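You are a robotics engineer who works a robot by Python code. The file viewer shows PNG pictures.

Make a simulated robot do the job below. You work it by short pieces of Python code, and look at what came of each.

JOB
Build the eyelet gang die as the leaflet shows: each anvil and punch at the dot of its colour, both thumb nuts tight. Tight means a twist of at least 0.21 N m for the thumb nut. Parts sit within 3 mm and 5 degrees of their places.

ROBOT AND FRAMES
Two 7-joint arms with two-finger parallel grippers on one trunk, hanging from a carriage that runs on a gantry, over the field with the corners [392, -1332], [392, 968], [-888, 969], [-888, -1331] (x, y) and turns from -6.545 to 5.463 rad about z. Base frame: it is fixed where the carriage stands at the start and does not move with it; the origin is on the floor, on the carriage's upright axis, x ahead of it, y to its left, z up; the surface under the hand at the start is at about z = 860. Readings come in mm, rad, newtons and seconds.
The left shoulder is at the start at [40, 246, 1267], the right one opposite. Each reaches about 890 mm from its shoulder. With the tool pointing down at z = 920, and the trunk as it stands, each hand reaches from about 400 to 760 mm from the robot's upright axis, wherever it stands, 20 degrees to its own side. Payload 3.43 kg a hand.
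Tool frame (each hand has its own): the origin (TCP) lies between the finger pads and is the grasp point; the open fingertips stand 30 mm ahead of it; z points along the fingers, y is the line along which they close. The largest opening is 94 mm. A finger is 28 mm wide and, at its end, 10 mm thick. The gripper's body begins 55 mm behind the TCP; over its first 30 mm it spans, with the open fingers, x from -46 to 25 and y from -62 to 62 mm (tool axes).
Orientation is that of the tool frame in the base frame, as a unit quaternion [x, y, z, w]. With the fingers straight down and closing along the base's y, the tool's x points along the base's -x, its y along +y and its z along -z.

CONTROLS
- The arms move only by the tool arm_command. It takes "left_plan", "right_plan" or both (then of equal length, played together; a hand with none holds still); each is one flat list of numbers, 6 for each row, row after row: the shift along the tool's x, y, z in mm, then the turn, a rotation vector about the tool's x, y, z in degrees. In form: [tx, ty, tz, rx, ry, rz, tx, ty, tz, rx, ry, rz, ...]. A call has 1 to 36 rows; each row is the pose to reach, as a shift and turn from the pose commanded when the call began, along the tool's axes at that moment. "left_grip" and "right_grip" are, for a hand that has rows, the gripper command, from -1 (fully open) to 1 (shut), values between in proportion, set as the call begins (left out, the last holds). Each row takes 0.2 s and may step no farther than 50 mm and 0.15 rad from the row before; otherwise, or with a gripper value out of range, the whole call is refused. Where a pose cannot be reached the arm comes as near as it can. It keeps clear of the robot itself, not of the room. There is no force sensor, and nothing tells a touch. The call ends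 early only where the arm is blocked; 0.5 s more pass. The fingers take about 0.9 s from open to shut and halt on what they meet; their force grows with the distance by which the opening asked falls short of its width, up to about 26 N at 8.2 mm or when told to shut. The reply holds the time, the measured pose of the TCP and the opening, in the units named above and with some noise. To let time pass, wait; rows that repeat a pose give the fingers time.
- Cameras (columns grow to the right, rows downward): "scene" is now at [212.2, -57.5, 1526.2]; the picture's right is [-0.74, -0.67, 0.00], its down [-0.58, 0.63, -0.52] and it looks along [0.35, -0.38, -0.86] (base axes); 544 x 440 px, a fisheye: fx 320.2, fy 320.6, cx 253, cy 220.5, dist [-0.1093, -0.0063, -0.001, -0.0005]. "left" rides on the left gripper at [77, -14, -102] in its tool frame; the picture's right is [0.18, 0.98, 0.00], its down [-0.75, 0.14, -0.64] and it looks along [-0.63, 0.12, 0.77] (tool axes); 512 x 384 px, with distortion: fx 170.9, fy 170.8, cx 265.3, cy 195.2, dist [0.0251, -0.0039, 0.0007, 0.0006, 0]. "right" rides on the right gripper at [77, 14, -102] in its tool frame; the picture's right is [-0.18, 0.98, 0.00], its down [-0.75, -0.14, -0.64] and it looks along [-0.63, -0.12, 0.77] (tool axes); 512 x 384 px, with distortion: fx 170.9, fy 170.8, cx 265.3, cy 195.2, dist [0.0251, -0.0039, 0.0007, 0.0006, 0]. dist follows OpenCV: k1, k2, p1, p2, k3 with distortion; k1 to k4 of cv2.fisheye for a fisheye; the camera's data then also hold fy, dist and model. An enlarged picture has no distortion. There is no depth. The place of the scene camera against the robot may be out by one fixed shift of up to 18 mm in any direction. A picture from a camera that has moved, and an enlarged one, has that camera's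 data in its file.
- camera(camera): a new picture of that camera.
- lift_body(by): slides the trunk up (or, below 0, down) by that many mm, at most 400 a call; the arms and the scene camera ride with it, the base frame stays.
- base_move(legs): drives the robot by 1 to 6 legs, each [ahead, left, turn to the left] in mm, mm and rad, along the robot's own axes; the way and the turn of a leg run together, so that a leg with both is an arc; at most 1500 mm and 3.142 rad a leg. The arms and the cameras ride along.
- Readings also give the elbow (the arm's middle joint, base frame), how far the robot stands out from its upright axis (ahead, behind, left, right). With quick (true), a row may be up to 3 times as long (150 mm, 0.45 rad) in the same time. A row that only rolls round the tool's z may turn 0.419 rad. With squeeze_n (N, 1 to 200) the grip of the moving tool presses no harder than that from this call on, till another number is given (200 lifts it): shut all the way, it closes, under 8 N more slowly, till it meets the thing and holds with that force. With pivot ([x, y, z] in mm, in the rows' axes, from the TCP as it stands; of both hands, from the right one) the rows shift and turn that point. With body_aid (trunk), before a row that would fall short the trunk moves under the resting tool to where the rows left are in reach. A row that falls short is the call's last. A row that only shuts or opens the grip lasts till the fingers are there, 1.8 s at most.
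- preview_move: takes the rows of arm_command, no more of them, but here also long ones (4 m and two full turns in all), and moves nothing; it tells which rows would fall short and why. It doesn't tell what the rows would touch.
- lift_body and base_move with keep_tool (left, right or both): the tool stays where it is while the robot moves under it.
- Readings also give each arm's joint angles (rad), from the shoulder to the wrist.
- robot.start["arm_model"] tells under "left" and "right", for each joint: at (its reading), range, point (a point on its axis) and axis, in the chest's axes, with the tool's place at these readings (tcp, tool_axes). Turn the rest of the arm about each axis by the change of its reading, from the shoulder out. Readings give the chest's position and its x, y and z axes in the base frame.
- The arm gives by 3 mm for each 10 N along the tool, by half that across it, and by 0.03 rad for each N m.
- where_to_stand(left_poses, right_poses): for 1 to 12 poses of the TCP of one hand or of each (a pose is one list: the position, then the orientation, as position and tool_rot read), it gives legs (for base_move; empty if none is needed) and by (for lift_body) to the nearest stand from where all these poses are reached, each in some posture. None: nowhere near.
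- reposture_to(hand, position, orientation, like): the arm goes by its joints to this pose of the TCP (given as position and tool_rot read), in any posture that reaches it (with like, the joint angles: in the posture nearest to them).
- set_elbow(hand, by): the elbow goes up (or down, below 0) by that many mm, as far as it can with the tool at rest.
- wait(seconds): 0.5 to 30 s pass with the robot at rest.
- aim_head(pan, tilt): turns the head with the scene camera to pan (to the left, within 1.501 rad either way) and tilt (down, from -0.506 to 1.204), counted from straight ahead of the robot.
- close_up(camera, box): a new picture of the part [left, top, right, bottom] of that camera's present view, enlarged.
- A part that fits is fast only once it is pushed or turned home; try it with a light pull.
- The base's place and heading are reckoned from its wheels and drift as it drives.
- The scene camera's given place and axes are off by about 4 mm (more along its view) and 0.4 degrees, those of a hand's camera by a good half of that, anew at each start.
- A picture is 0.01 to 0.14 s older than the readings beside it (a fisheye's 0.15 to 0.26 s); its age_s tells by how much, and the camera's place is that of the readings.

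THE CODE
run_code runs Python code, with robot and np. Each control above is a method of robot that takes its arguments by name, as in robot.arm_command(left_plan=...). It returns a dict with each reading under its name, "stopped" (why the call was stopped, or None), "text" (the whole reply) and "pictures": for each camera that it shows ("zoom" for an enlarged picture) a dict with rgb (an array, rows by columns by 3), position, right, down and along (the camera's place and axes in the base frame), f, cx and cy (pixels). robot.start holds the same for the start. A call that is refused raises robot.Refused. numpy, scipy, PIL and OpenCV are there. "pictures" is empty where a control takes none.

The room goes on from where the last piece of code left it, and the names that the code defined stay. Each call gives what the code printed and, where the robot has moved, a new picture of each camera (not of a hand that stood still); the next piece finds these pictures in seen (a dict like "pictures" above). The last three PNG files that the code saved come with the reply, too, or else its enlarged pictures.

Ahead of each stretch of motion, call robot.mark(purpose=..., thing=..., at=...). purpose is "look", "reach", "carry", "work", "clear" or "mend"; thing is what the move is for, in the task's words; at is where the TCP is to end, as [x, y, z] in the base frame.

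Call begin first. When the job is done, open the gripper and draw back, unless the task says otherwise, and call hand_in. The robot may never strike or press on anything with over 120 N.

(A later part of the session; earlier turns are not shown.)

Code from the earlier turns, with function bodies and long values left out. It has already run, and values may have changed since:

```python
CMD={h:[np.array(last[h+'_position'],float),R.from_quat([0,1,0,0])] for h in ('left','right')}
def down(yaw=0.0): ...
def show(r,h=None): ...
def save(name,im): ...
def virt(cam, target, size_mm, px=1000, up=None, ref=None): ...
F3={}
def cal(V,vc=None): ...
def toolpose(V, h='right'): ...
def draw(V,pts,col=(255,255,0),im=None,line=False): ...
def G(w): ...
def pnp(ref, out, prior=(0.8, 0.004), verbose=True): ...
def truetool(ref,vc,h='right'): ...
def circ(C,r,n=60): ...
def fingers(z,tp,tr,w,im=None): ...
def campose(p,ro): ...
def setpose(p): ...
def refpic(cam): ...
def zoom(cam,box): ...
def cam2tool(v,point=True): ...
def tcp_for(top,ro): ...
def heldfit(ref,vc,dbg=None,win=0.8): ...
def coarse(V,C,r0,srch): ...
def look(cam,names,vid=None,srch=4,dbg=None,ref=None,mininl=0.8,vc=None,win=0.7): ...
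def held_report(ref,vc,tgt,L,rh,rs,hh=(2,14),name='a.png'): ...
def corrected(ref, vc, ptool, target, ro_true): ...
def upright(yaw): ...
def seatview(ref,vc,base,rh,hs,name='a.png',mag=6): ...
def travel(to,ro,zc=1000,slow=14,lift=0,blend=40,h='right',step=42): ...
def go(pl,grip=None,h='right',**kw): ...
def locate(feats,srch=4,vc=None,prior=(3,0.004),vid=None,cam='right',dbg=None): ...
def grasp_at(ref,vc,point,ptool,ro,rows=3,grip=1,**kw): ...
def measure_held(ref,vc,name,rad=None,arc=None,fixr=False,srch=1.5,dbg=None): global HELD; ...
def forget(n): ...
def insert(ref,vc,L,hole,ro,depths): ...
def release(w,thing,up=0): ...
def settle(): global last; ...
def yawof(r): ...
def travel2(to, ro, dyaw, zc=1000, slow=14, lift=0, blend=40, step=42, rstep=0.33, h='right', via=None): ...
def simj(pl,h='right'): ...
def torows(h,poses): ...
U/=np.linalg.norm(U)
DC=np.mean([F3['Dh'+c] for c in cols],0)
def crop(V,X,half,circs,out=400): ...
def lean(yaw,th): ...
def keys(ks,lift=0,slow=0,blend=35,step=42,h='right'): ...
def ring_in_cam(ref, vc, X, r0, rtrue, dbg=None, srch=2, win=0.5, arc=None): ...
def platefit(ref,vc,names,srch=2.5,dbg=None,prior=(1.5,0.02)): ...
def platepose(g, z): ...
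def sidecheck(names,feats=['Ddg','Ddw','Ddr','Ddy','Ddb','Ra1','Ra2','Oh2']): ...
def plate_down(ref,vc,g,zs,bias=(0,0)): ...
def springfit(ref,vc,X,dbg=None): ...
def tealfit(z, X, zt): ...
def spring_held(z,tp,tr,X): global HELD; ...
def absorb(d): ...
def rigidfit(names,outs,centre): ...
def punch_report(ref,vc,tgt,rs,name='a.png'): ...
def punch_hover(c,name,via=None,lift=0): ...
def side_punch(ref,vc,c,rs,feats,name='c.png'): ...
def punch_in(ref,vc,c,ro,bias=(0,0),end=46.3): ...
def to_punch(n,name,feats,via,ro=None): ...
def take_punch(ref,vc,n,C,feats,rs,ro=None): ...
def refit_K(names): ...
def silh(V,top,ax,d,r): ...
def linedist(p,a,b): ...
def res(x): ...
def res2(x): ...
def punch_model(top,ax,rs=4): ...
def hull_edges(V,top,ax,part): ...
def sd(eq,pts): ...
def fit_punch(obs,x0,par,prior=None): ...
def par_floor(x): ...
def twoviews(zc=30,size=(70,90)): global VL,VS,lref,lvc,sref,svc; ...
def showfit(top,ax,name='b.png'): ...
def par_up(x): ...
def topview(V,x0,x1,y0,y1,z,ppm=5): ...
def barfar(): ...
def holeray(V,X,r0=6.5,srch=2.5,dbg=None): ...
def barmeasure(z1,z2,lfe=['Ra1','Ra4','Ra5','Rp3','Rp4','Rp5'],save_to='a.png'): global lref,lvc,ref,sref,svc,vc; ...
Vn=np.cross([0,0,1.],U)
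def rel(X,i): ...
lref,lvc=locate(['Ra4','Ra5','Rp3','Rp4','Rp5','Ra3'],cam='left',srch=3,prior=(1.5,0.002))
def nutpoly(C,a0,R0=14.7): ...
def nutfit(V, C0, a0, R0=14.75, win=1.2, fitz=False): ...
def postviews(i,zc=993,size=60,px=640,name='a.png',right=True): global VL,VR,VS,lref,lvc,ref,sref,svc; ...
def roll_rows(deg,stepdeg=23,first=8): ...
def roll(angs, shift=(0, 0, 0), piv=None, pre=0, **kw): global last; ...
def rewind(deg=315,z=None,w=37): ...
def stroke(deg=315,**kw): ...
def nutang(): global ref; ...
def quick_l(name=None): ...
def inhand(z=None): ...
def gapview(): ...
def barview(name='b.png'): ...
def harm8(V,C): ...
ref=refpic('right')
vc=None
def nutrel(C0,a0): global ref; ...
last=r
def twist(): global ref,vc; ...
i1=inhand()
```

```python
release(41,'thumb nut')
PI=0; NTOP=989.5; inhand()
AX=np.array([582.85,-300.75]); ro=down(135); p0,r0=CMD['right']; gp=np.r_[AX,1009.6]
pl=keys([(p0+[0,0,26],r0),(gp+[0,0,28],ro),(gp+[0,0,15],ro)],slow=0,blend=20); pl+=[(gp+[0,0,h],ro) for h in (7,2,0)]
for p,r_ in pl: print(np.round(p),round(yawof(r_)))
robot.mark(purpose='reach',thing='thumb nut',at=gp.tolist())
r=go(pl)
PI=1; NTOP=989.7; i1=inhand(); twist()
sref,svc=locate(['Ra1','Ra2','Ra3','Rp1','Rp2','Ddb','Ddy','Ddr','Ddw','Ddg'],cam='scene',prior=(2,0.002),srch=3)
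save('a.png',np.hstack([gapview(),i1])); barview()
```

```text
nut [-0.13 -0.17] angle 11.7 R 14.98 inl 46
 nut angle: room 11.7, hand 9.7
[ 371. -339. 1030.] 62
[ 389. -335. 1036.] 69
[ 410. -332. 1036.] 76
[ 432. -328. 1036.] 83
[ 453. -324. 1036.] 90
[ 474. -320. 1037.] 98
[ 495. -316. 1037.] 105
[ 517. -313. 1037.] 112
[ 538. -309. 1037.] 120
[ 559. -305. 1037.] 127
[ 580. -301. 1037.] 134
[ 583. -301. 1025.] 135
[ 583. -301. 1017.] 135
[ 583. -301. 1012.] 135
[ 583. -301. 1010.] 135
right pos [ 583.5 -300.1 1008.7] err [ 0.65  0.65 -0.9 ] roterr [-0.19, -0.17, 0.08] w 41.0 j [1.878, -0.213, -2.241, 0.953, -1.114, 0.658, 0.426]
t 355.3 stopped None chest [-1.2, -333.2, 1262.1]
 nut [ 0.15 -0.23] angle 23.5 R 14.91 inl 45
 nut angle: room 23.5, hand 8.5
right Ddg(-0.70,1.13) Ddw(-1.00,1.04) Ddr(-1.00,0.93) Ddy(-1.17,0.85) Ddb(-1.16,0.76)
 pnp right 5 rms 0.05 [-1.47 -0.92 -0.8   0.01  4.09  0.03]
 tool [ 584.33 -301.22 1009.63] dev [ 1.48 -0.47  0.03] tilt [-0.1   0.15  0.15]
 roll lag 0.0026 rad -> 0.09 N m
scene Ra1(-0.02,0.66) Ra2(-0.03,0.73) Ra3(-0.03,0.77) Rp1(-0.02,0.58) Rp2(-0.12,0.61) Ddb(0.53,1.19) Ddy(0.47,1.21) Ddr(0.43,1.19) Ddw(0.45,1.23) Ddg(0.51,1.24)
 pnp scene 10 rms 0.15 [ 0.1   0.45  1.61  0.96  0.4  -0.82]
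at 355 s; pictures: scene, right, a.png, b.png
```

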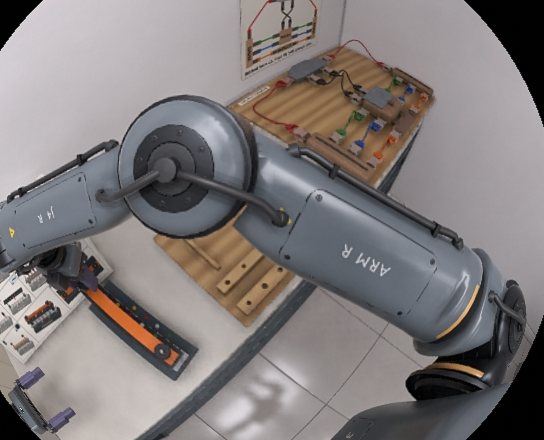

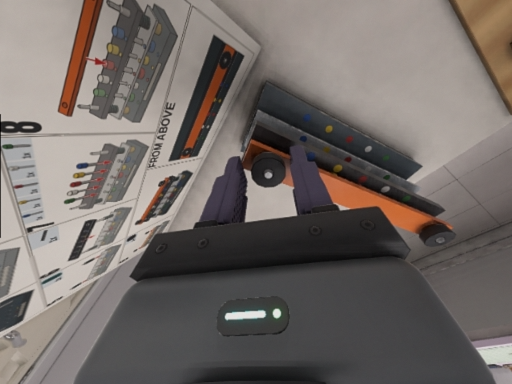

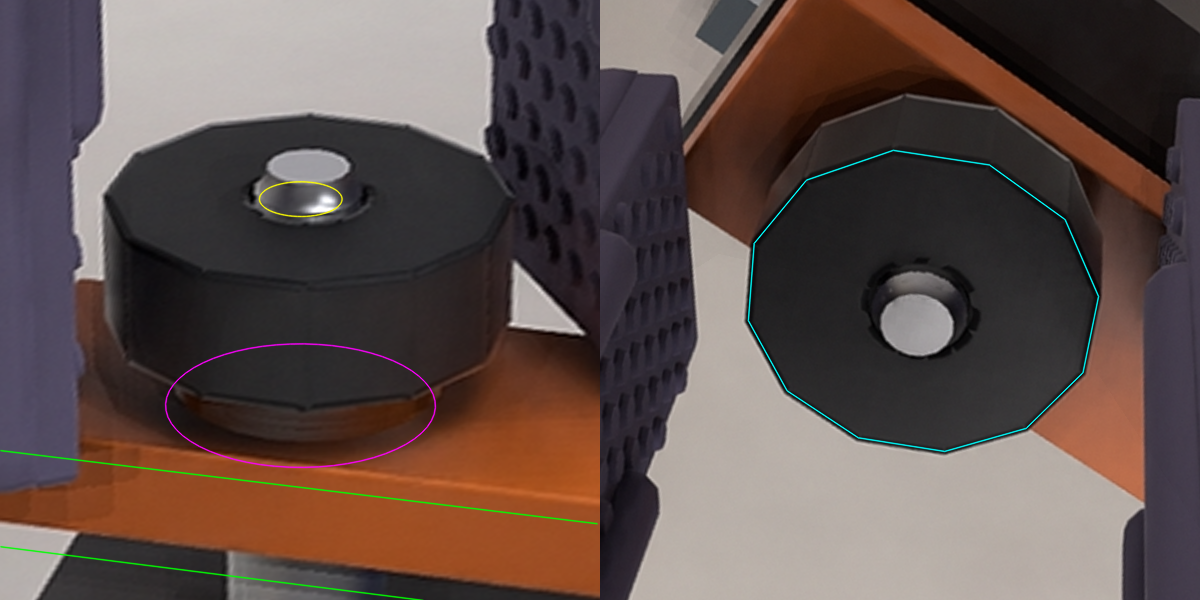

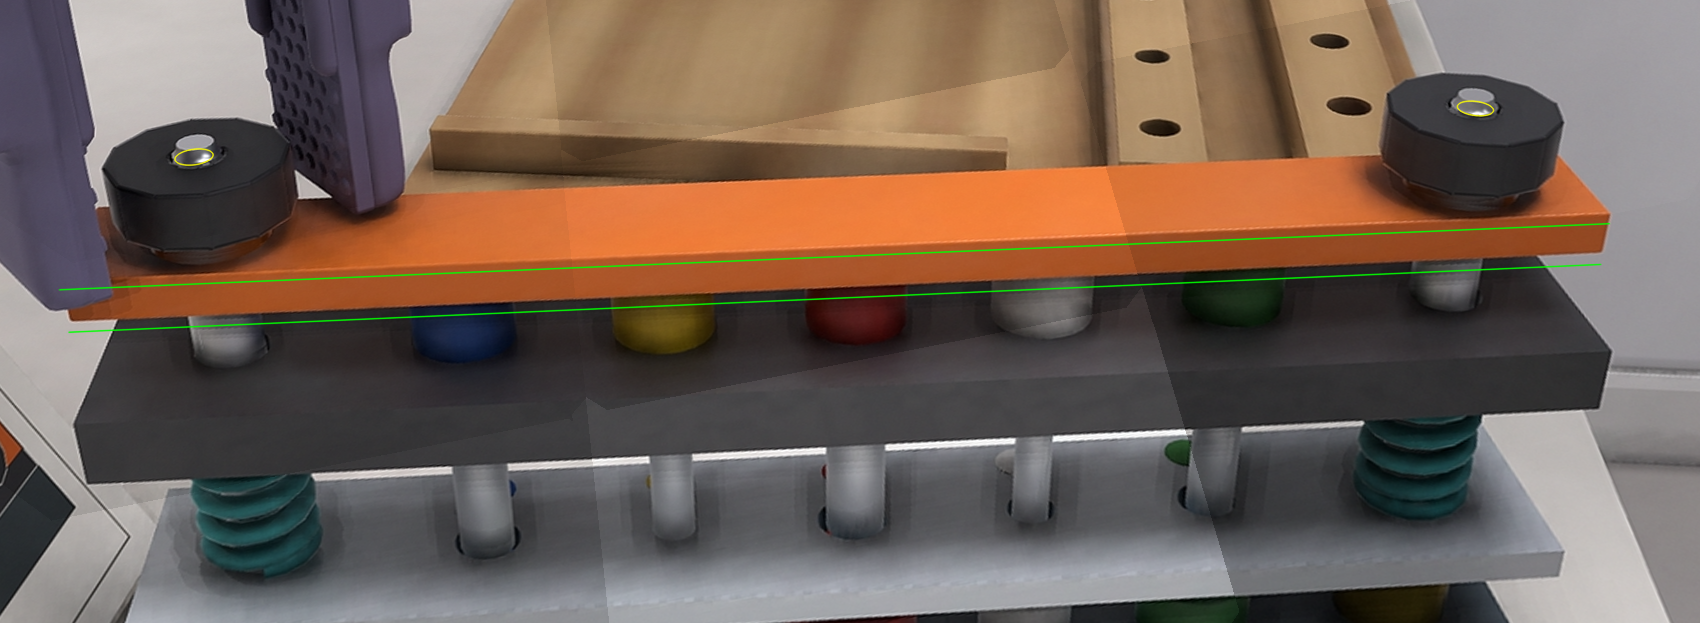

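```python
robot.mark(purpose='work',thing='thumb nut',at=gp.tolist())
r=roll(roll_rows(36,9,first=6),shift=(-0.6,0,0),pre=1,right_grip=1.0,squeeze_n=200); NTOP=989.6; i1=inhand(); twist()
save('a.png',np.hstack([gapview(),i1]))
```

```text
right pos [ 582.5 -301.2 1008.4] err [ 0.25 -0.45 -1.2 ] roterr [-0.0, -0.0, 0.08] w 27.2 j [1.805, -0.195, -2.093, 0.873, -1.271, 0.539, 0.927]
t 357.5 stopped None chest [-1.3, -333.1, 1262.1]
 yaw 99.0
 nut [-0.01 -0.31] angle 17.8 R 14.96 inl 33
 nut angle: room 17.8, hand 8.8
right Ddg(-0.48,1.06) Ddw(-0.60,0.94) Ddr(-0.57,0.81) Ddy(-0.58,0.71) Ddb(-0.55,0.61)
 pnp right 5 rms 0.02 [-1.03 -0.18 -0.04  1.29  3.38 -1.74]
 tool [ 582.85 -301.06 1009.42] dev [ 0.6  -0.31 -0.18] tilt [-0.07  0.09  0.2 ]
 roll lag 0.0035 rad -> 0.12 N m
at 358 s; pictures: scene, right, a.png
```

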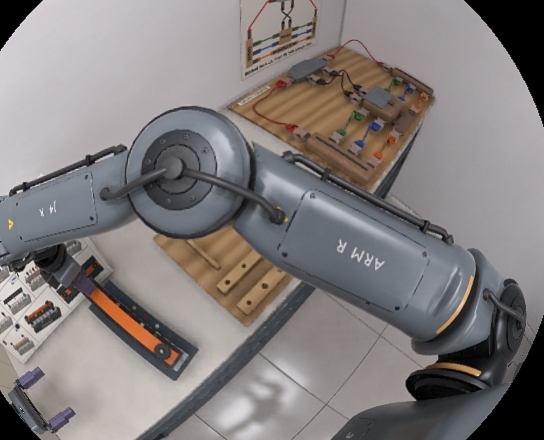

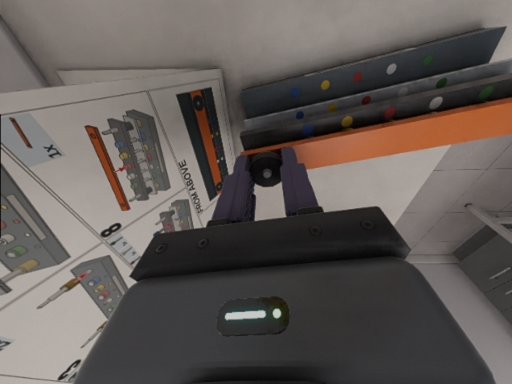

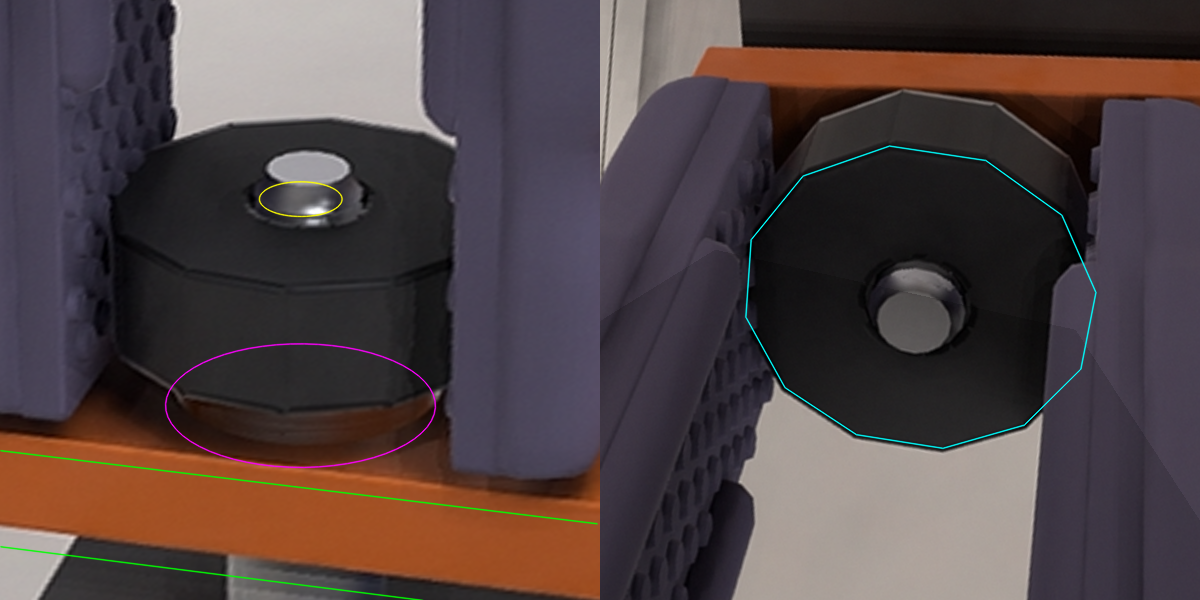

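```python
r=roll(roll_rows(22,8,first=6)); NTOP=989.5; i1=inhand(); twist()
save('a.png',np.hstack([gapview(),i1]))
```

```text
right pos [ 582.6 -301.2 1008.3] err [ 0.35 -0.45 -1.3 ] roterr [0.02, 0.16, 0.66] w 27.2 j [1.784, -0.192, -2.049, 0.848, -1.309, 0.499, 1.269]
t 358.7 stopped None chest [-1.2, -333.1, 1262.7]
 yaw 77.0
 nut [-0.13 -0.31] angle 25.8 R 14.96 inl 34
 nut angle: room 25.8, hand 8.8
Ddg not in view
Ddw not in view
right Ddr(-1.19,1.88) Ddy(-1.14,1.36) Ddb(-1.03,0.87)
 pnp right 3 rms 0.03 [ -0.94   0.08  -0.29   0.25   6.49 -13.  ]
 tool [ 582.36 -300.98 1009.84] dev [ 0.11 -0.23  0.24] tilt [-0.09 -0.17  0.81]
 roll lag 0.0141 rad -> 0.47 N m
at 359 s; pictures: scene, right, a.png
```

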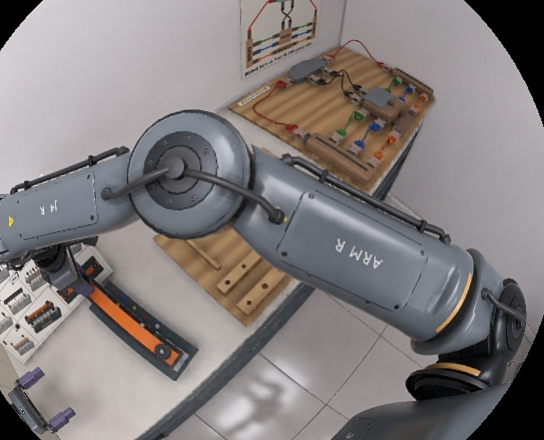

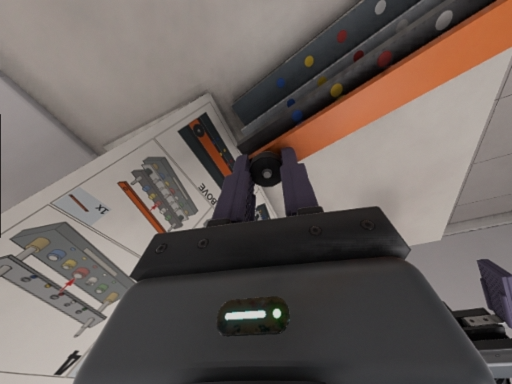

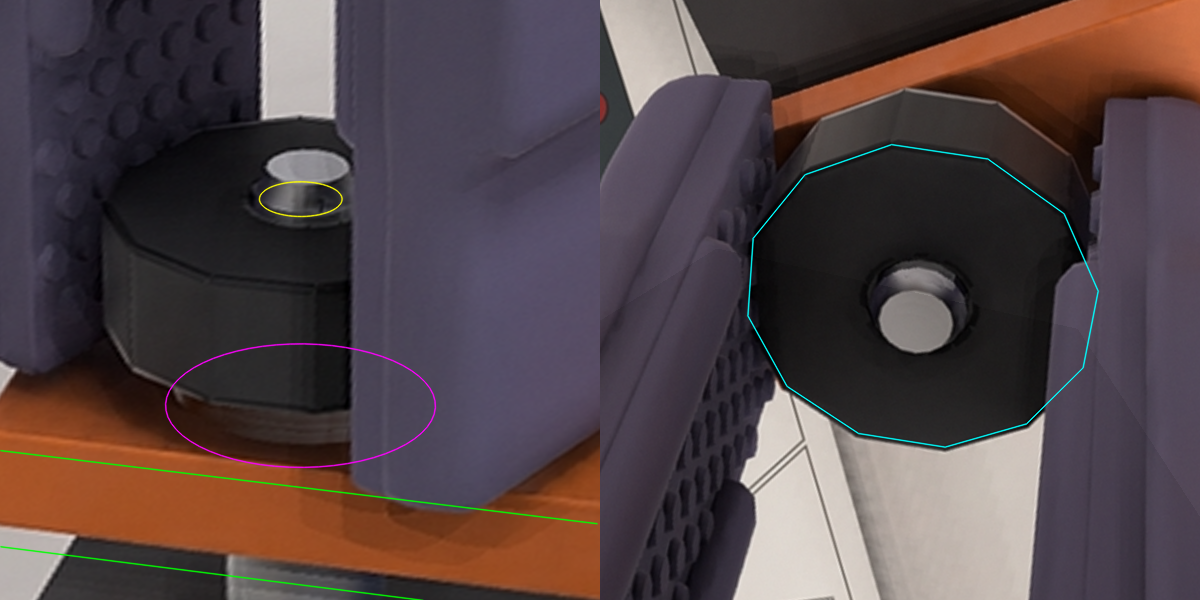

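```python
r=roll([3,5]); i1=inhand(); twist()
save('a.png',np.hstack([gapview(),i1]))
```

```text
right pos [ 582.7 -301.3 1008.3] err [ 0.45 -0.55 -1.3 ] roterr [0.09, 0.07, 0.69] w 27.2 j [1.796, -0.194, -2.072, 0.862, -1.288, 0.52, 1.374]
t 359.4 stopped None chest [-1.2, -333.1, 1261.2]
 yaw 72.0
 nut [-0.18 -0.3 ] angle 20.8 R 14.96 inl 33
 nut angle: room 20.8, hand 8.8
Ddg not in view
Ddw not in view
right Ddr(-1.72,2.90) Ddy(-1.65,2.08) Ddb(-1.45,1.31)
 pnp right 3 rms 0.05 [ -1.29   0.17  -0.25   0.71  10.3  -20.78]
 tool [ 582.28 -300.92 1009.84] dev [ 0.03 -0.17  0.24] tilt [-0.19 -0.25  1.29]
 roll lag 0.0225 rad -> 0.75 N m
at 359 s; pictures: scene, right, a.png
```

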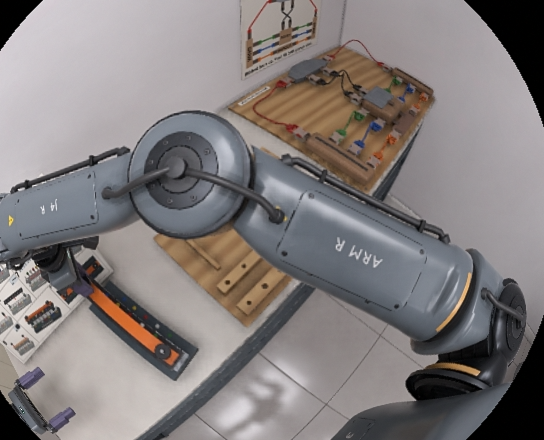

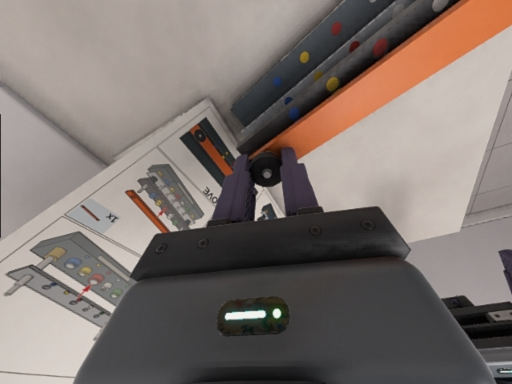

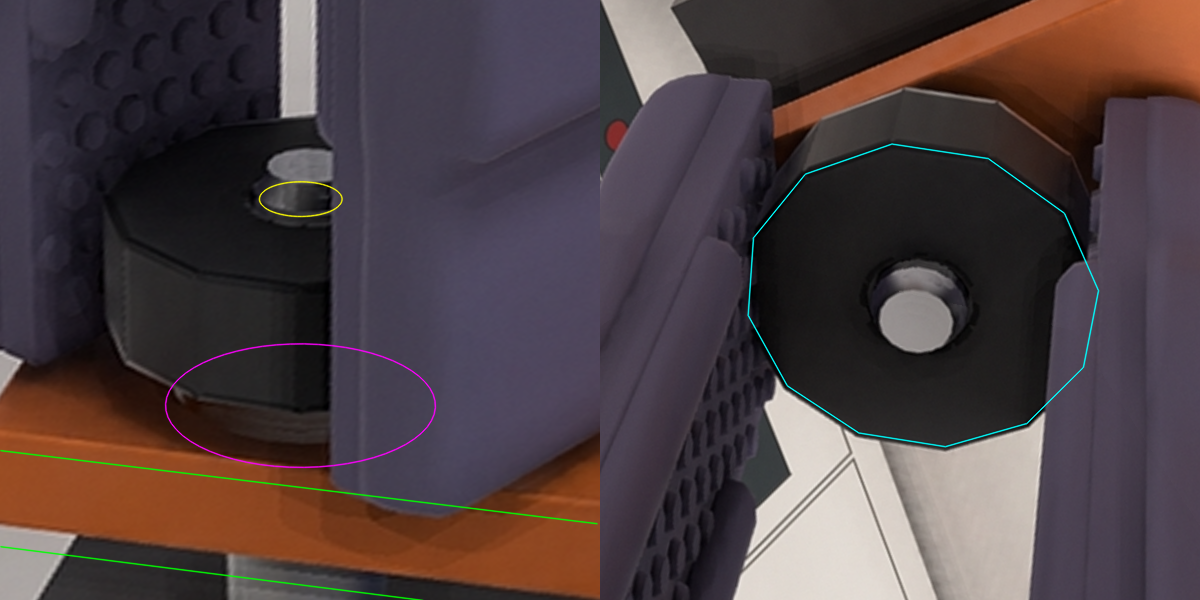

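```python
def diecheck():
    global sref,svc
    sref,svc=locate(['Ra1','Ra2','Ra3','Rp1','Rp2'],cam='scene',prior=(2,0.002),srch=3)
    o=look('scene',['Ddg','Ddw','Ddr','Ddy','Ddb'],ref=sref,vc=svc,srch=3); ok=[n for n in o if o[n][4]]
    s=np.array([(F3[n][:2]-DC[:2])@U[:2] for n in ok]); dv=np.array([(o[n][0]-F3[n])@Vn for n in ok]); k=np.polyfit(s,dv,1); print('die turned %.2f deg, side shift %.2f'%(np.degrees(k[0]),k[1]))
diecheck(); barview()
```

```text
scene Ra1(-0.41,0.63) Ra2(-0.43,0.76) Ra3(-0.37,1.01)! Rp1(-0.54,0.56) Rp2(-0.62,0.68)
 pnp scene 4 rms 0.05 [ 0.06 -0.64 -0.62  0.4  -0.04 -0.41]
scene Ddg(0.43,0.73) Ddw(0.38,0.64) Ddr(0.33,0.64) Ddy(0.38,0.65) Ddb(0.39,0.67)
die turned -0.01 deg, side shift 0.59
at 359 s; pictures: b.png
```

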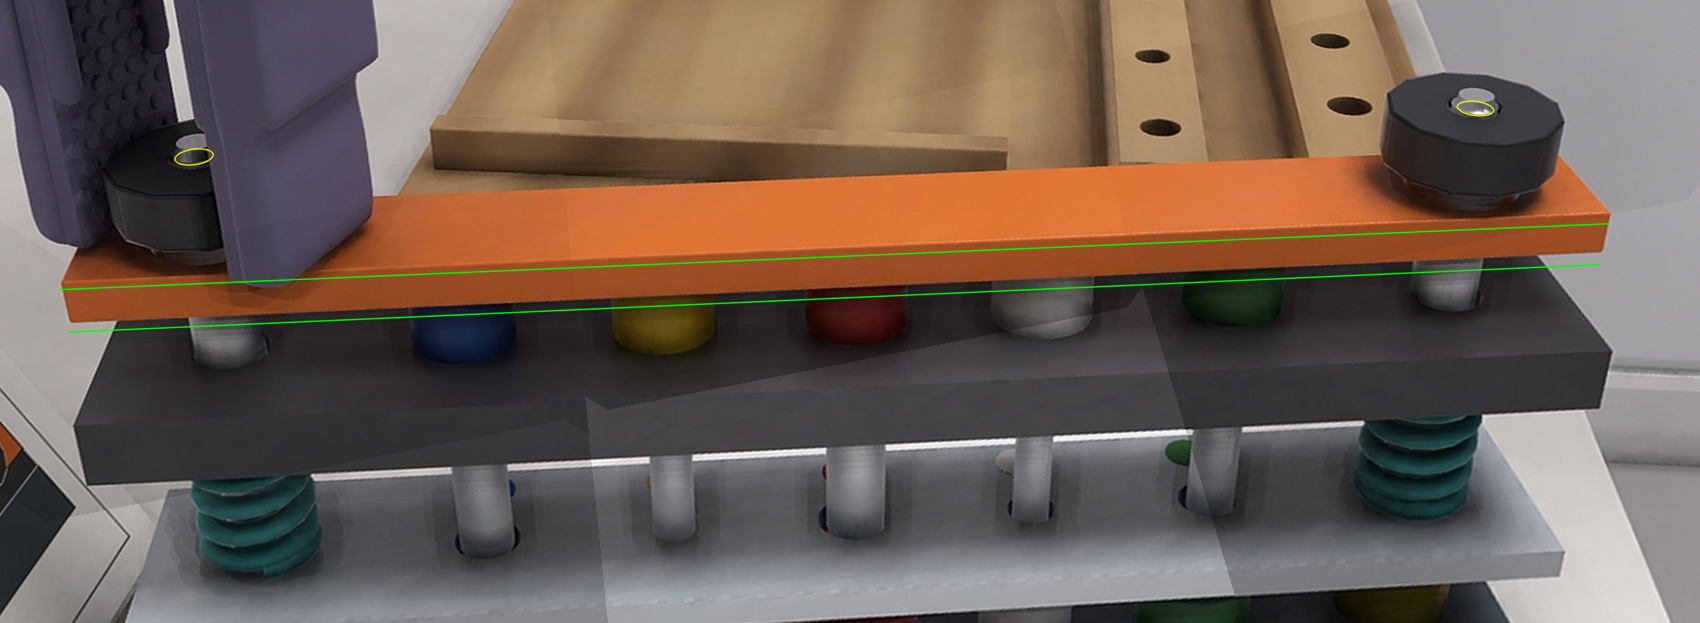

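```python
rr=robot.camera(camera='right'); print(rr['text'][:600])
tp,tr=toolpose(refpic('right'),'right'); print('camera-data yaw',yawof(tr),'cmd',yawof(CMD['right'][1]))
settle(); show(last,'right'); i1=inhand(); twist()
tp,tr=toolpose(ref,'right'); print('camera-data yaw',yawof(tr),'cmd',yawof(CMD['right'][1]))
```

```text
taken
camera-data yaw 72.0 cmd 72.0
right pos [ 582.7 -301.3 1008.3] err [ 0.45 -0.55 -1.3 ] roterr [0.09, 0.07, 0.43] w 27.2 j [1.796, -0.194, -2.072, 0.862, -1.29, 0.518, 1.375]
t 359.9 stopped None chest [-1.2, -333.1, 1261.3]
 nut [-0.17 -0.31] angle 20.8 R 14.95 inl 33
 nut angle: room 20.8, hand 8.8
Ddg not in view
Ddw not in view
right Ddr(-0.94,1.24) Ddy(-0.96,0.97) Ddb(-0.86,0.75)
 pnp right 3 rms 0.03 [-0.98  0.06 -0.03  0.82  3.33 -6.23]
 tool [ 582.74 -301.09 1009.6 ] dev [ 0.49 -0.34 -0.  ] tilt [-0.08 -0.05  0.4 ]
 roll lag 0.0069 rad -> 0.23 N m
camera-data yaw 72.0 cmd 72.0
at 360 s; pictures: scene, 2092_zoom.png, 2093_zoom.png, 2094_zoom.png
```

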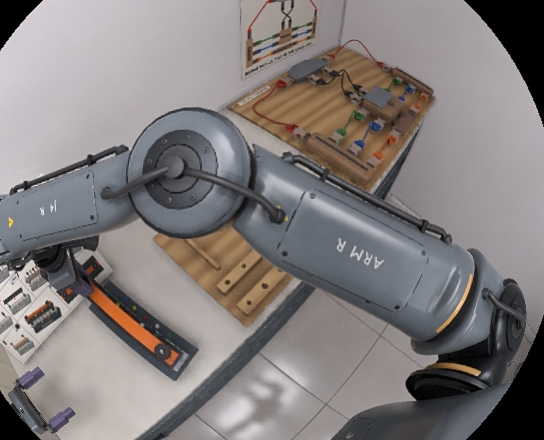

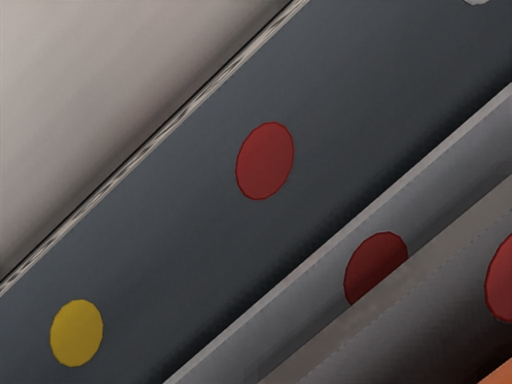

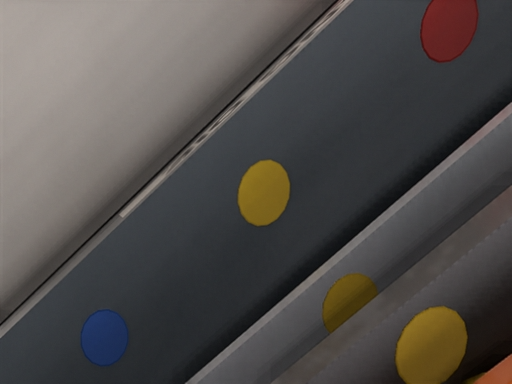

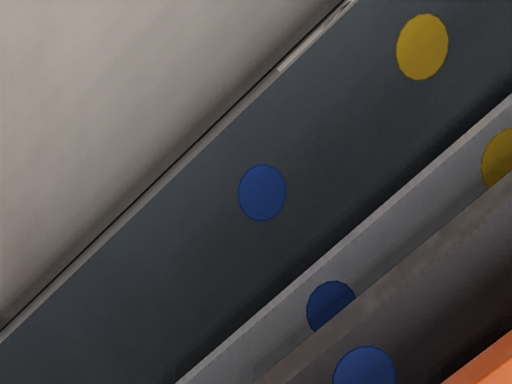

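```python
def twist():
    global ref,vc
    fe=[n for n in ['Ddg','Ddw','Ddr','Ddy','Ddb']]
    ref,vc=locate(fe,srch=3,prior=(3,0.01))
    tp,tr=truetool(ref,vc); d=(tr*CMD['right'][1].inv()).as_rotvec(); print(' roll lag %.2f deg -> %.2f N m'%(np.degrees(d[2]),d[2]/0.03))
r=roll([5,11,17,20,20]); NTOP=989.4; i1=inhand(); twist()
save('a.png',np.hstack([gapview(),i1]))
```

```text
right pos [ 582.7 -301.3 1008.3] err [ 0.45 -0.55 -1.3 ] roterr [-0.05, -0.15, 0.46] w 27.2 j [1.787, -0.188, -2.056, 0.862, -1.299, 0.499, 1.717]
t 361.1 stopped None chest [-0.3, -331.8, 1262.9]
 yaw 52.0
 nut [-0.31 -0.24] angle 30.5 R 14.96 inl 33
 nut angle: room 0.5, hand 8.5
Ddg not in view
Ddw not in view
Ddr not in view
right Ddy(-1.64,1.81) Ddb(-1.48,1.25)
 pnp right 2 rms 0.04 [ -1.22  -0.21   0.4   -0.58   5.78 -14.47]
 tool [ 582.73 -301.09 1009.19] dev [ 0.48 -0.34 -0.41] tilt [-0.19 -0.21  0.85]
 roll lag 0.85 deg -> 0.49 N m
at 361 s; pictures: scene, right, a.png
```

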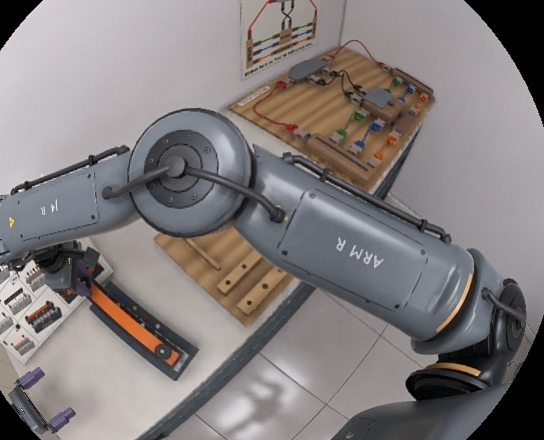

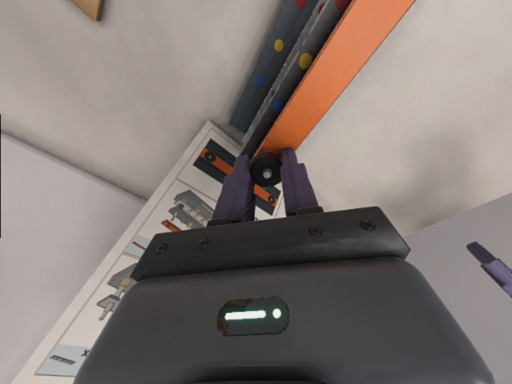

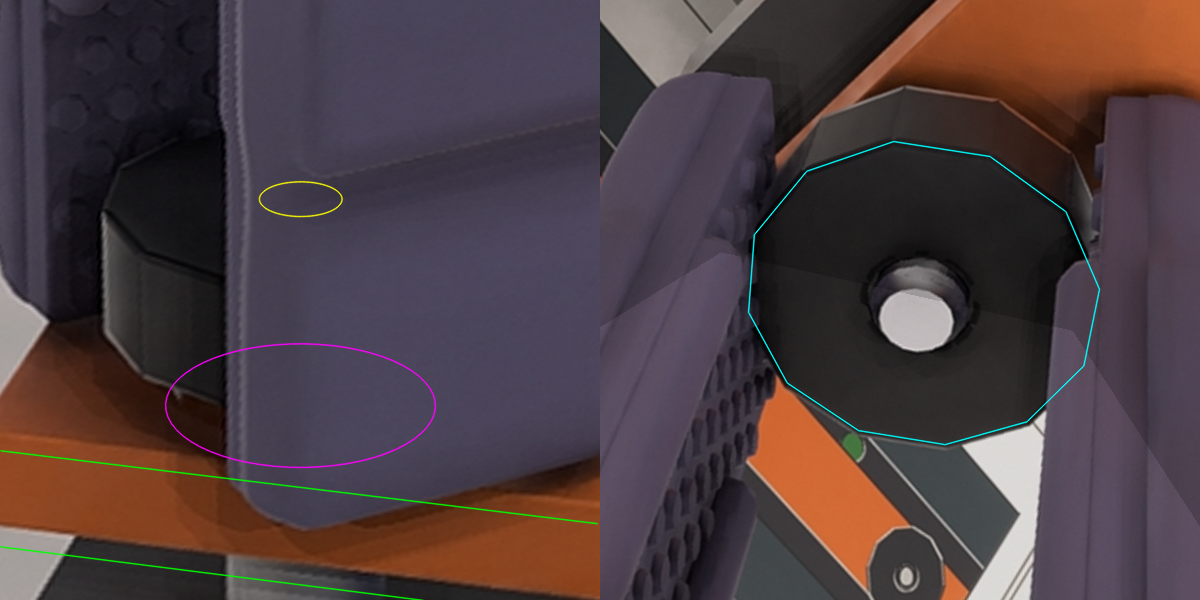

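```python
r=roll([5,11,17,22,25,25]); NTOP=989.3; i1=inhand()
save('a.png',np.hstack([gapview(),i1])); barview()
```

```text
right pos [ 582.7 -301.5 1008.2] err [ 0.45 -0.75 -1.4 ] roterr [0.03, -0.11, 1.02] w 27.1 j [1.798, -0.188, -2.077, 0.878, -1.278, 0.515, 2.162]
t 362.4 stopped None chest [-0.3, -331.8, 1263.1]
 yaw 27.0
 nut [-0.36 -0.12] angle 6.6 R 15.01 inl 33
 nut angle: room 6.6, hand 9.6
at 362 s; pictures: scene, right, a.png, b.png
```

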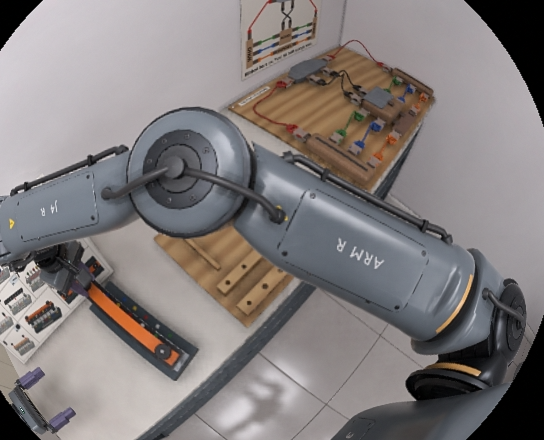

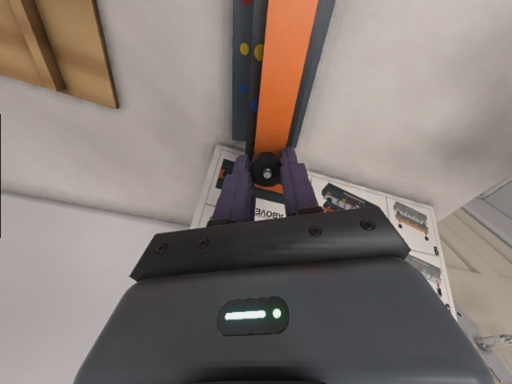

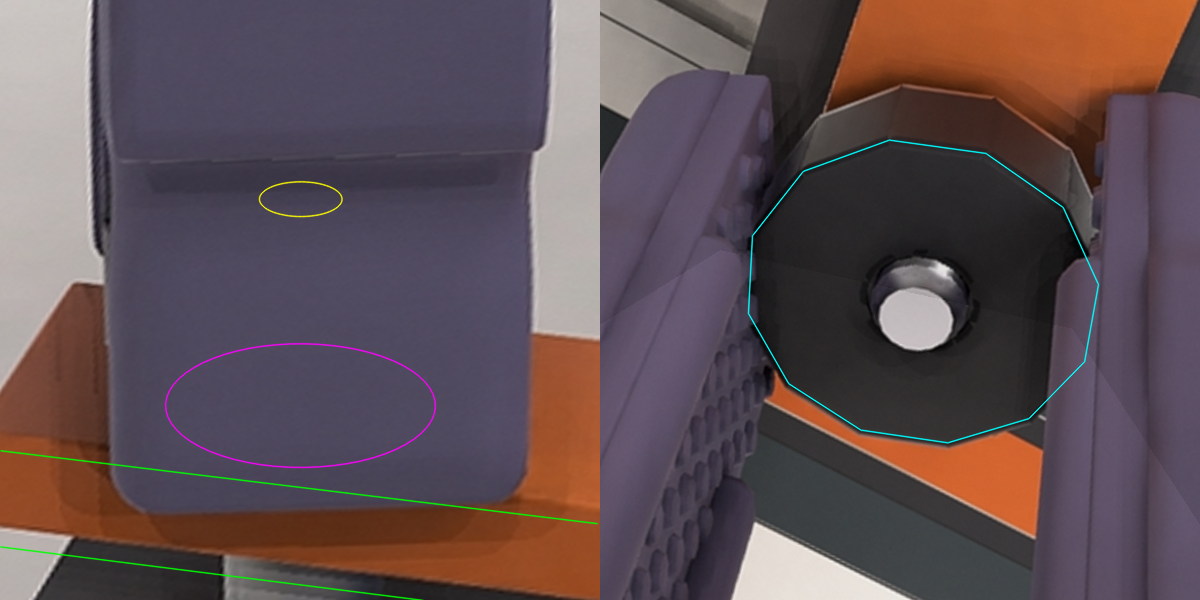

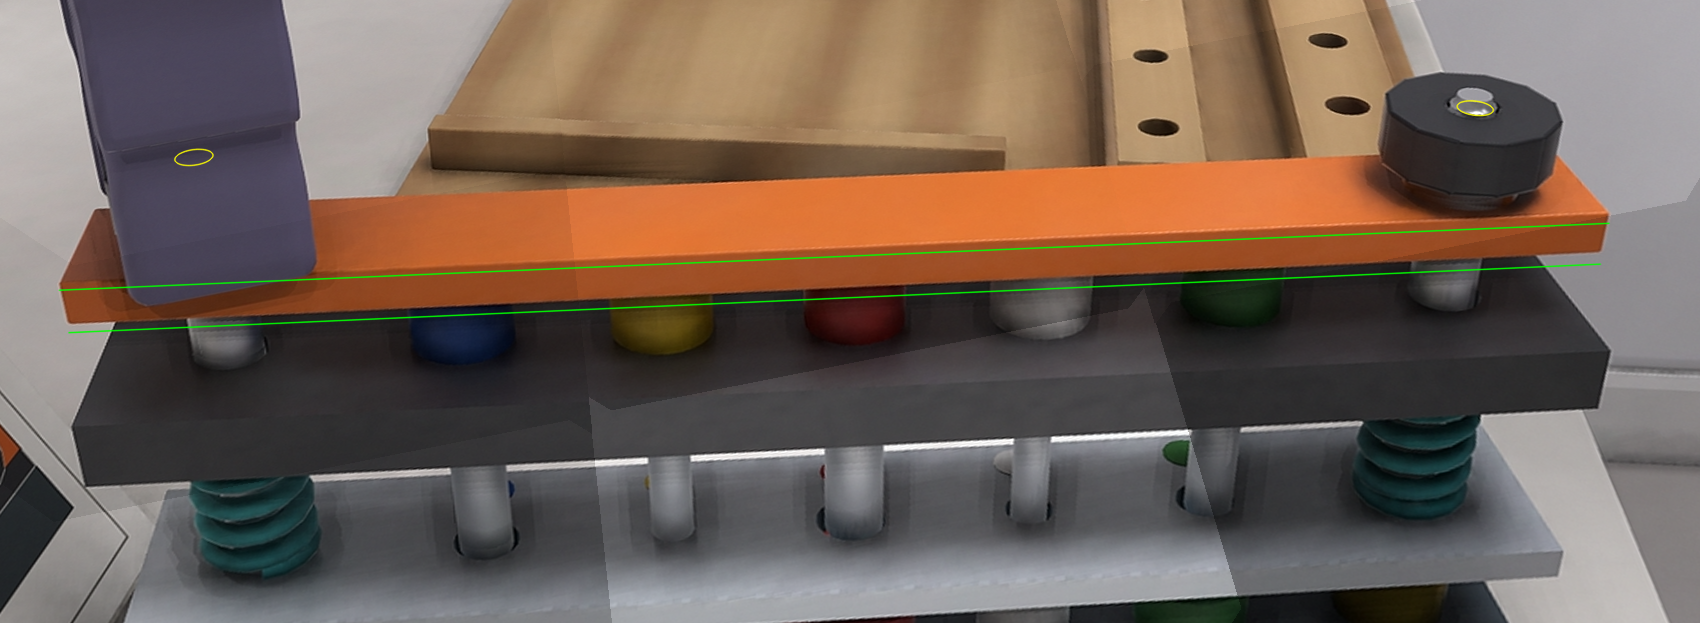

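```python
settle(); show(last,'right'); i1=inhand(); twist(); diecheck(); save('a.png',i1)
```

```text
right pos [ 582.7 -301.5 1008.2] err [ 0.45 -0.75 -1.4 ] roterr [0.03, -0.11, 0.77] w 27.1 j [1.798, -0.188, -2.075, 0.878, -1.278, 0.513, 2.166]
t 362.9 stopped None chest [-0.4, -331.8, 1263.1]
 nut [-0.39 -0.15] angle 7.2 R 15.00 inl 33
 nut angle: room 7.2, hand 10.2
Ddg not in view
Ddw not in view
Ddr not in view
right Ddy(-1.57,1.59) Ddb(-1.43,1.11)
 pnp right 2 rms 0.03 [ -1.15   0.24   0.77  -0.37   5.57 -12.23]
 tool [ 583.06 -301.04 1009.19] dev [ 0.81 -0.29 -0.41] tilt [-0.19 -0.08  0.74]
 roll lag 0.74 deg -> 0.43 N m
scene Ra1(-0.17,0.44) Ra2(-0.16,0.50) Ra3(-0.17,0.57) Rp1(-0.18,0.38) Rp2(-0.29,0.41)
 pnp scene 5 rms 0.04 [ 0.08 -0.36 -0.42  0.24  0.04 -0.42]
scene Ddg(0.44,0.82) Ddw(0.41,0.78) Ddr(0.44,0.77) Ddy(0.46,0.78) Ddb(0.58,0.77)
die turned -0.03 deg, side shift 0.69
at 363 s; pictures: scene, a.png
```

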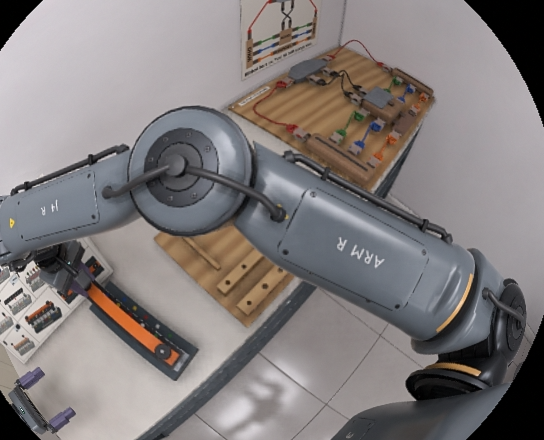

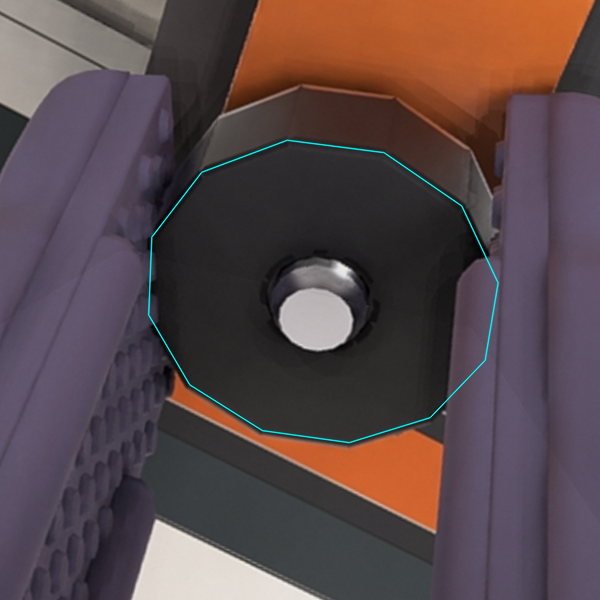

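```python
release(41,'thumb nut')
PI=1; inhand(); twist()
AX=np.array([370.2,-338.9]); ro=down(108.5); p0,r0=CMD['right']; gp=np.r_[AX,1009.8]
pl=keys([(p0+[0,0,26],r0),(gp+[0,0,28],ro),(gp+[0,0,15],ro)],slow=0,blend=20); pl+=[(gp+[0,0,h],ro) for h in (7,2,0)]
robot.mark(purpose='reach',thing='thumb nut',at=gp.tolist())
r=go(pl)
PI=0; NTOP=989.5; i1=inhand(); twist()
save('a.png',np.hstack([gapview(),i1]))
```

```text
nut [-0.41 -0.13] angle 7.2 R 14.99 inl 46
 nut angle: room 7.2, hand 10.2
Ddg not in view
Ddw not in view
Ddr not in view
right Ddy(-0.50,1.94) Ddb(-0.41,1.67)
 pnp right 2 rms 0.02 [-1.26 -0.19  0.18  0.89  2.05 -7.53]
 tool [ 582.42 -301.79 1009.27] dev [ 0.17 -1.04 -0.33] tilt [-0.19 -0.    0.41]
 roll lag 0.41 deg -> 0.24 N m
right pos [ 371.1 -339.7 1008.7] err [ 0.9 -0.8 -1.1] roterr [-0.16, -0.03, -0.02] w 40.6 j [2.019, 0.145, -1.995, 1.998, -1.073, 0.264, 1.497]
t 366.9 stopped None chest [-1.2, -333.5, 1261.3]
 nut [ 0.02 -0.1 ] angle 11.9 R 14.98 inl 46
 nut angle: room 11.9, hand 23.4
right Ddg(-0.74,1.87) Ddw(-0.71,1.88) Ddr(-0.75,1.77) Ddy(-0.71,1.77) Ddb(-0.66,1.79)
 pnp right 5 rms 0.03 [-0.57 -0.87 -0.93  3.19  0.77 -0.59]
 tool [ 370.89 -340.4  1009.71] dev [ 0.69 -1.5  -0.09] tilt [-0.18 -0.01  0.05]
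 roll lag 0.05 deg -> 0.03 N m
at 367 s; pictures: scene, right, a.png
```

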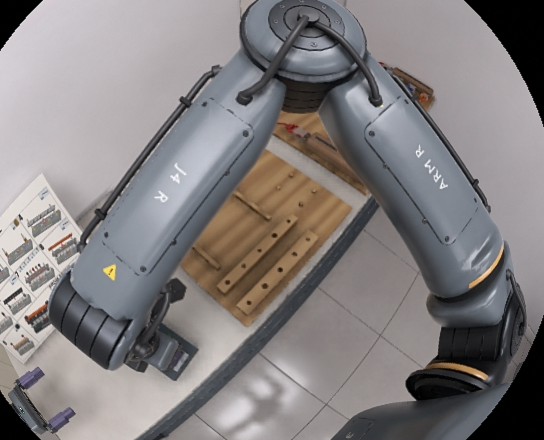

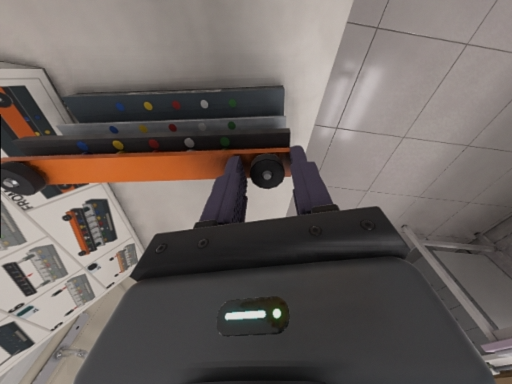

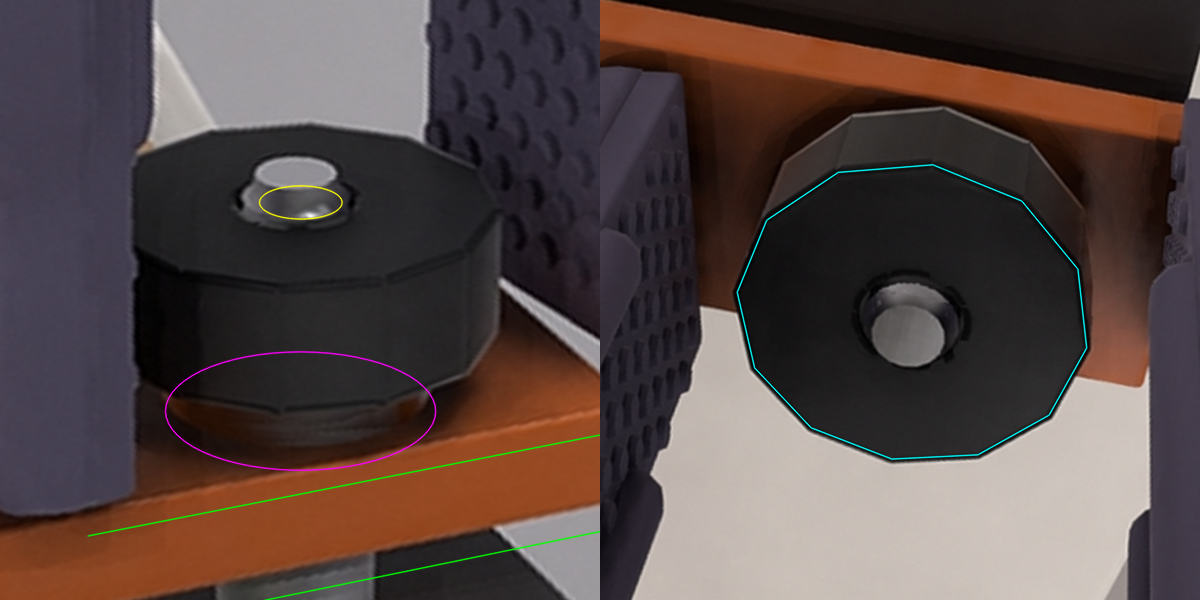

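```python
robot.mark(purpose='work',thing='thumb nut',at=gp.tolist())
r=roll([3,7,10.5,12,12],shift=(-0.3,0.8,0),pre=1,right_grip=1.0,squeeze_n=200); i1=inhand(); twist()
save('a.png',np.hstack([gapview(),i1]))
```

```text
right pos [ 372.3 -338.3 1008.8] err [ 2.4 -0.2 -1. ] roterr [-0.25, 0.07, 0.72] w 27.7 j [1.997, 0.15, -1.969, 1.993, -1.105, 0.257, 1.686]
t 369.5 stopped None chest [-1.3, -333.4, 1261.2]
 yaw 96.50000000000001
 nut [ 0.02 -0.15] angle 5.0 R 15.02 inl 33
 nut angle: room 5.0, hand 28.5
right Ddg(-0.78,0.59) Ddw(-0.62,0.11) Ddr(-0.53,-0.44) Ddy(-0.31,-0.92) Ddb(-0.04,-1.35)
 pnp right 5 rms 0.04 [ -1.92  -0.47  -0.22   2.72  10.44 -11.17]
 tool [ 370.5  -338.94 1009.45] dev [ 0.6  -0.84 -0.35] tilt [-0.15  0.06  0.87]
 roll lag 0.87 deg -> 0.51 N m
at 370 s; pictures: scene, right, a.png
```

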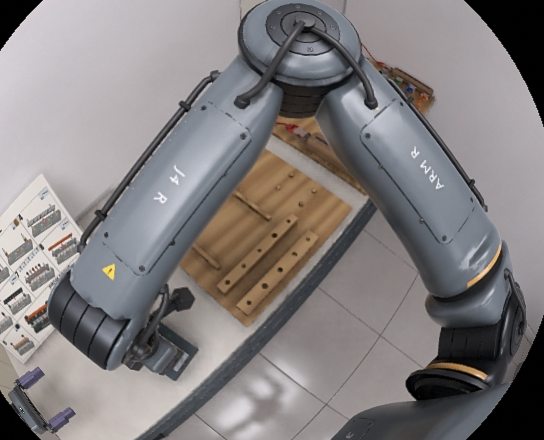

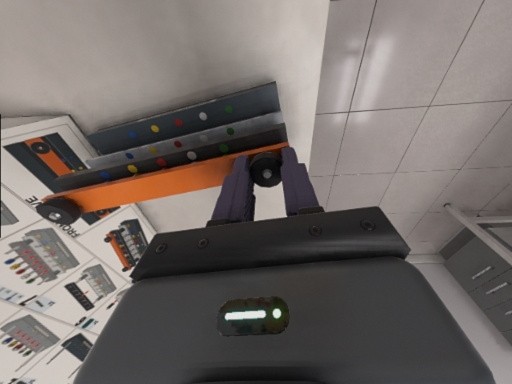

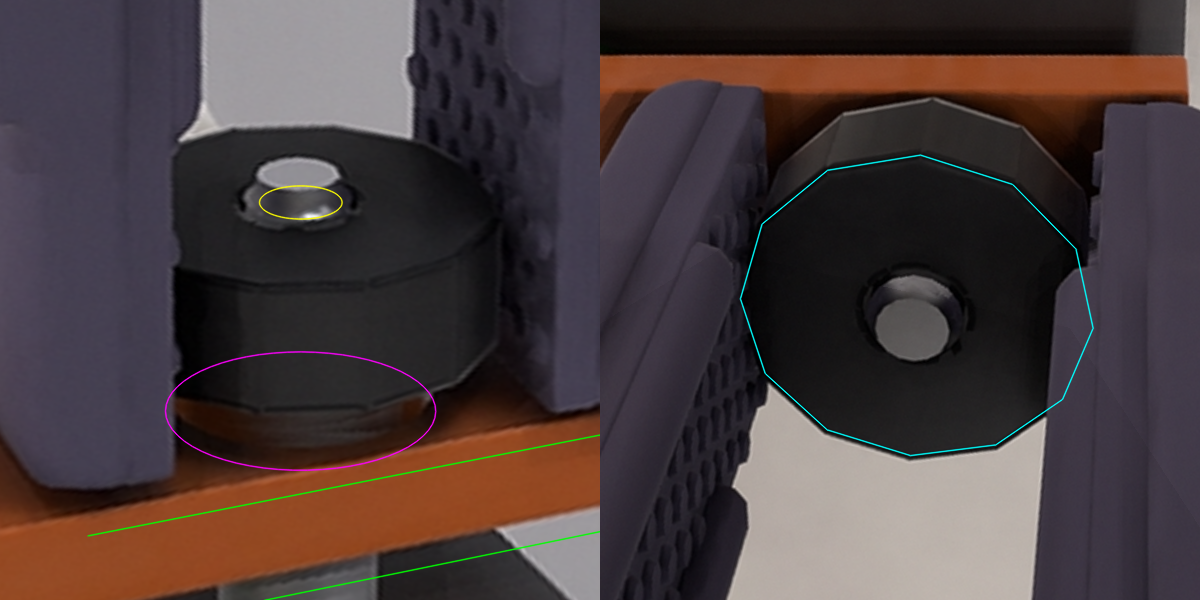

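```python
release(45,'thumb nut')
inhand(); twist()
p0,r0=CMD['right']; end=np.array([400.,-500.,1070.])
robot.mark(purpose='clear',thing='eyelet gang die',at=end.tolist())
r=go(keys([(p0+[0,0,50],r0),(end,down(100))],blend=25),grip=-1)
lref=refpic('left'); VL=cal(virt('left',np.r_[DC[:2],930],[360,190],px=1700,ref=lref),lvc); save('a.png',VL['rgb'])
sref=refpic('scene'); VS=cal(virt('scene',np.r_[DC[:2],930],[380,230],px=1500,ref=sref,up=Vn),svc); save('b.png',VS['rgb'])
ref=refpic('right'); VR=cal(virt('right',np.r_[DC[:2],920],[360,190],px=1600,ref=ref)); save('c.png',VR['rgb'])
```

```text
nut [ 0.   -0.14] angle 5.6 R 14.84 inl 48
 nut angle: room 5.6, hand 29.1
right Ddg(-0.84,0.43) Ddw(-1.00,0.33) Ddr(-1.22,0.17) Ddy(-1.31,0.06) Ddb(-1.33,0.00)
 pnp right 5 rms 0.04 [-1.12  0.63 -1.49  1.53  3.08 -1.25]
 tool [ 370.59 -338.79 1011.23] dev [ 0.69 -0.69  1.43] tilt [-0.08  0.1   0.17]
 roll lag 0.17 deg -> 0.10 N m
right pos [ 402.  -499.3 1069.5] err [ 2.   0.7 -0.5] roterr [0.06, 0.25, -0.18] w 93.7 j [2.197, 0.606, -2.084, 2.145, -1.187, 0.358, 1.3]
t 373.0 stopped None chest [-1.2, -333.4, 1261.4]
at 373 s; pictures: scene, right, a.png, b.png, c.png
```

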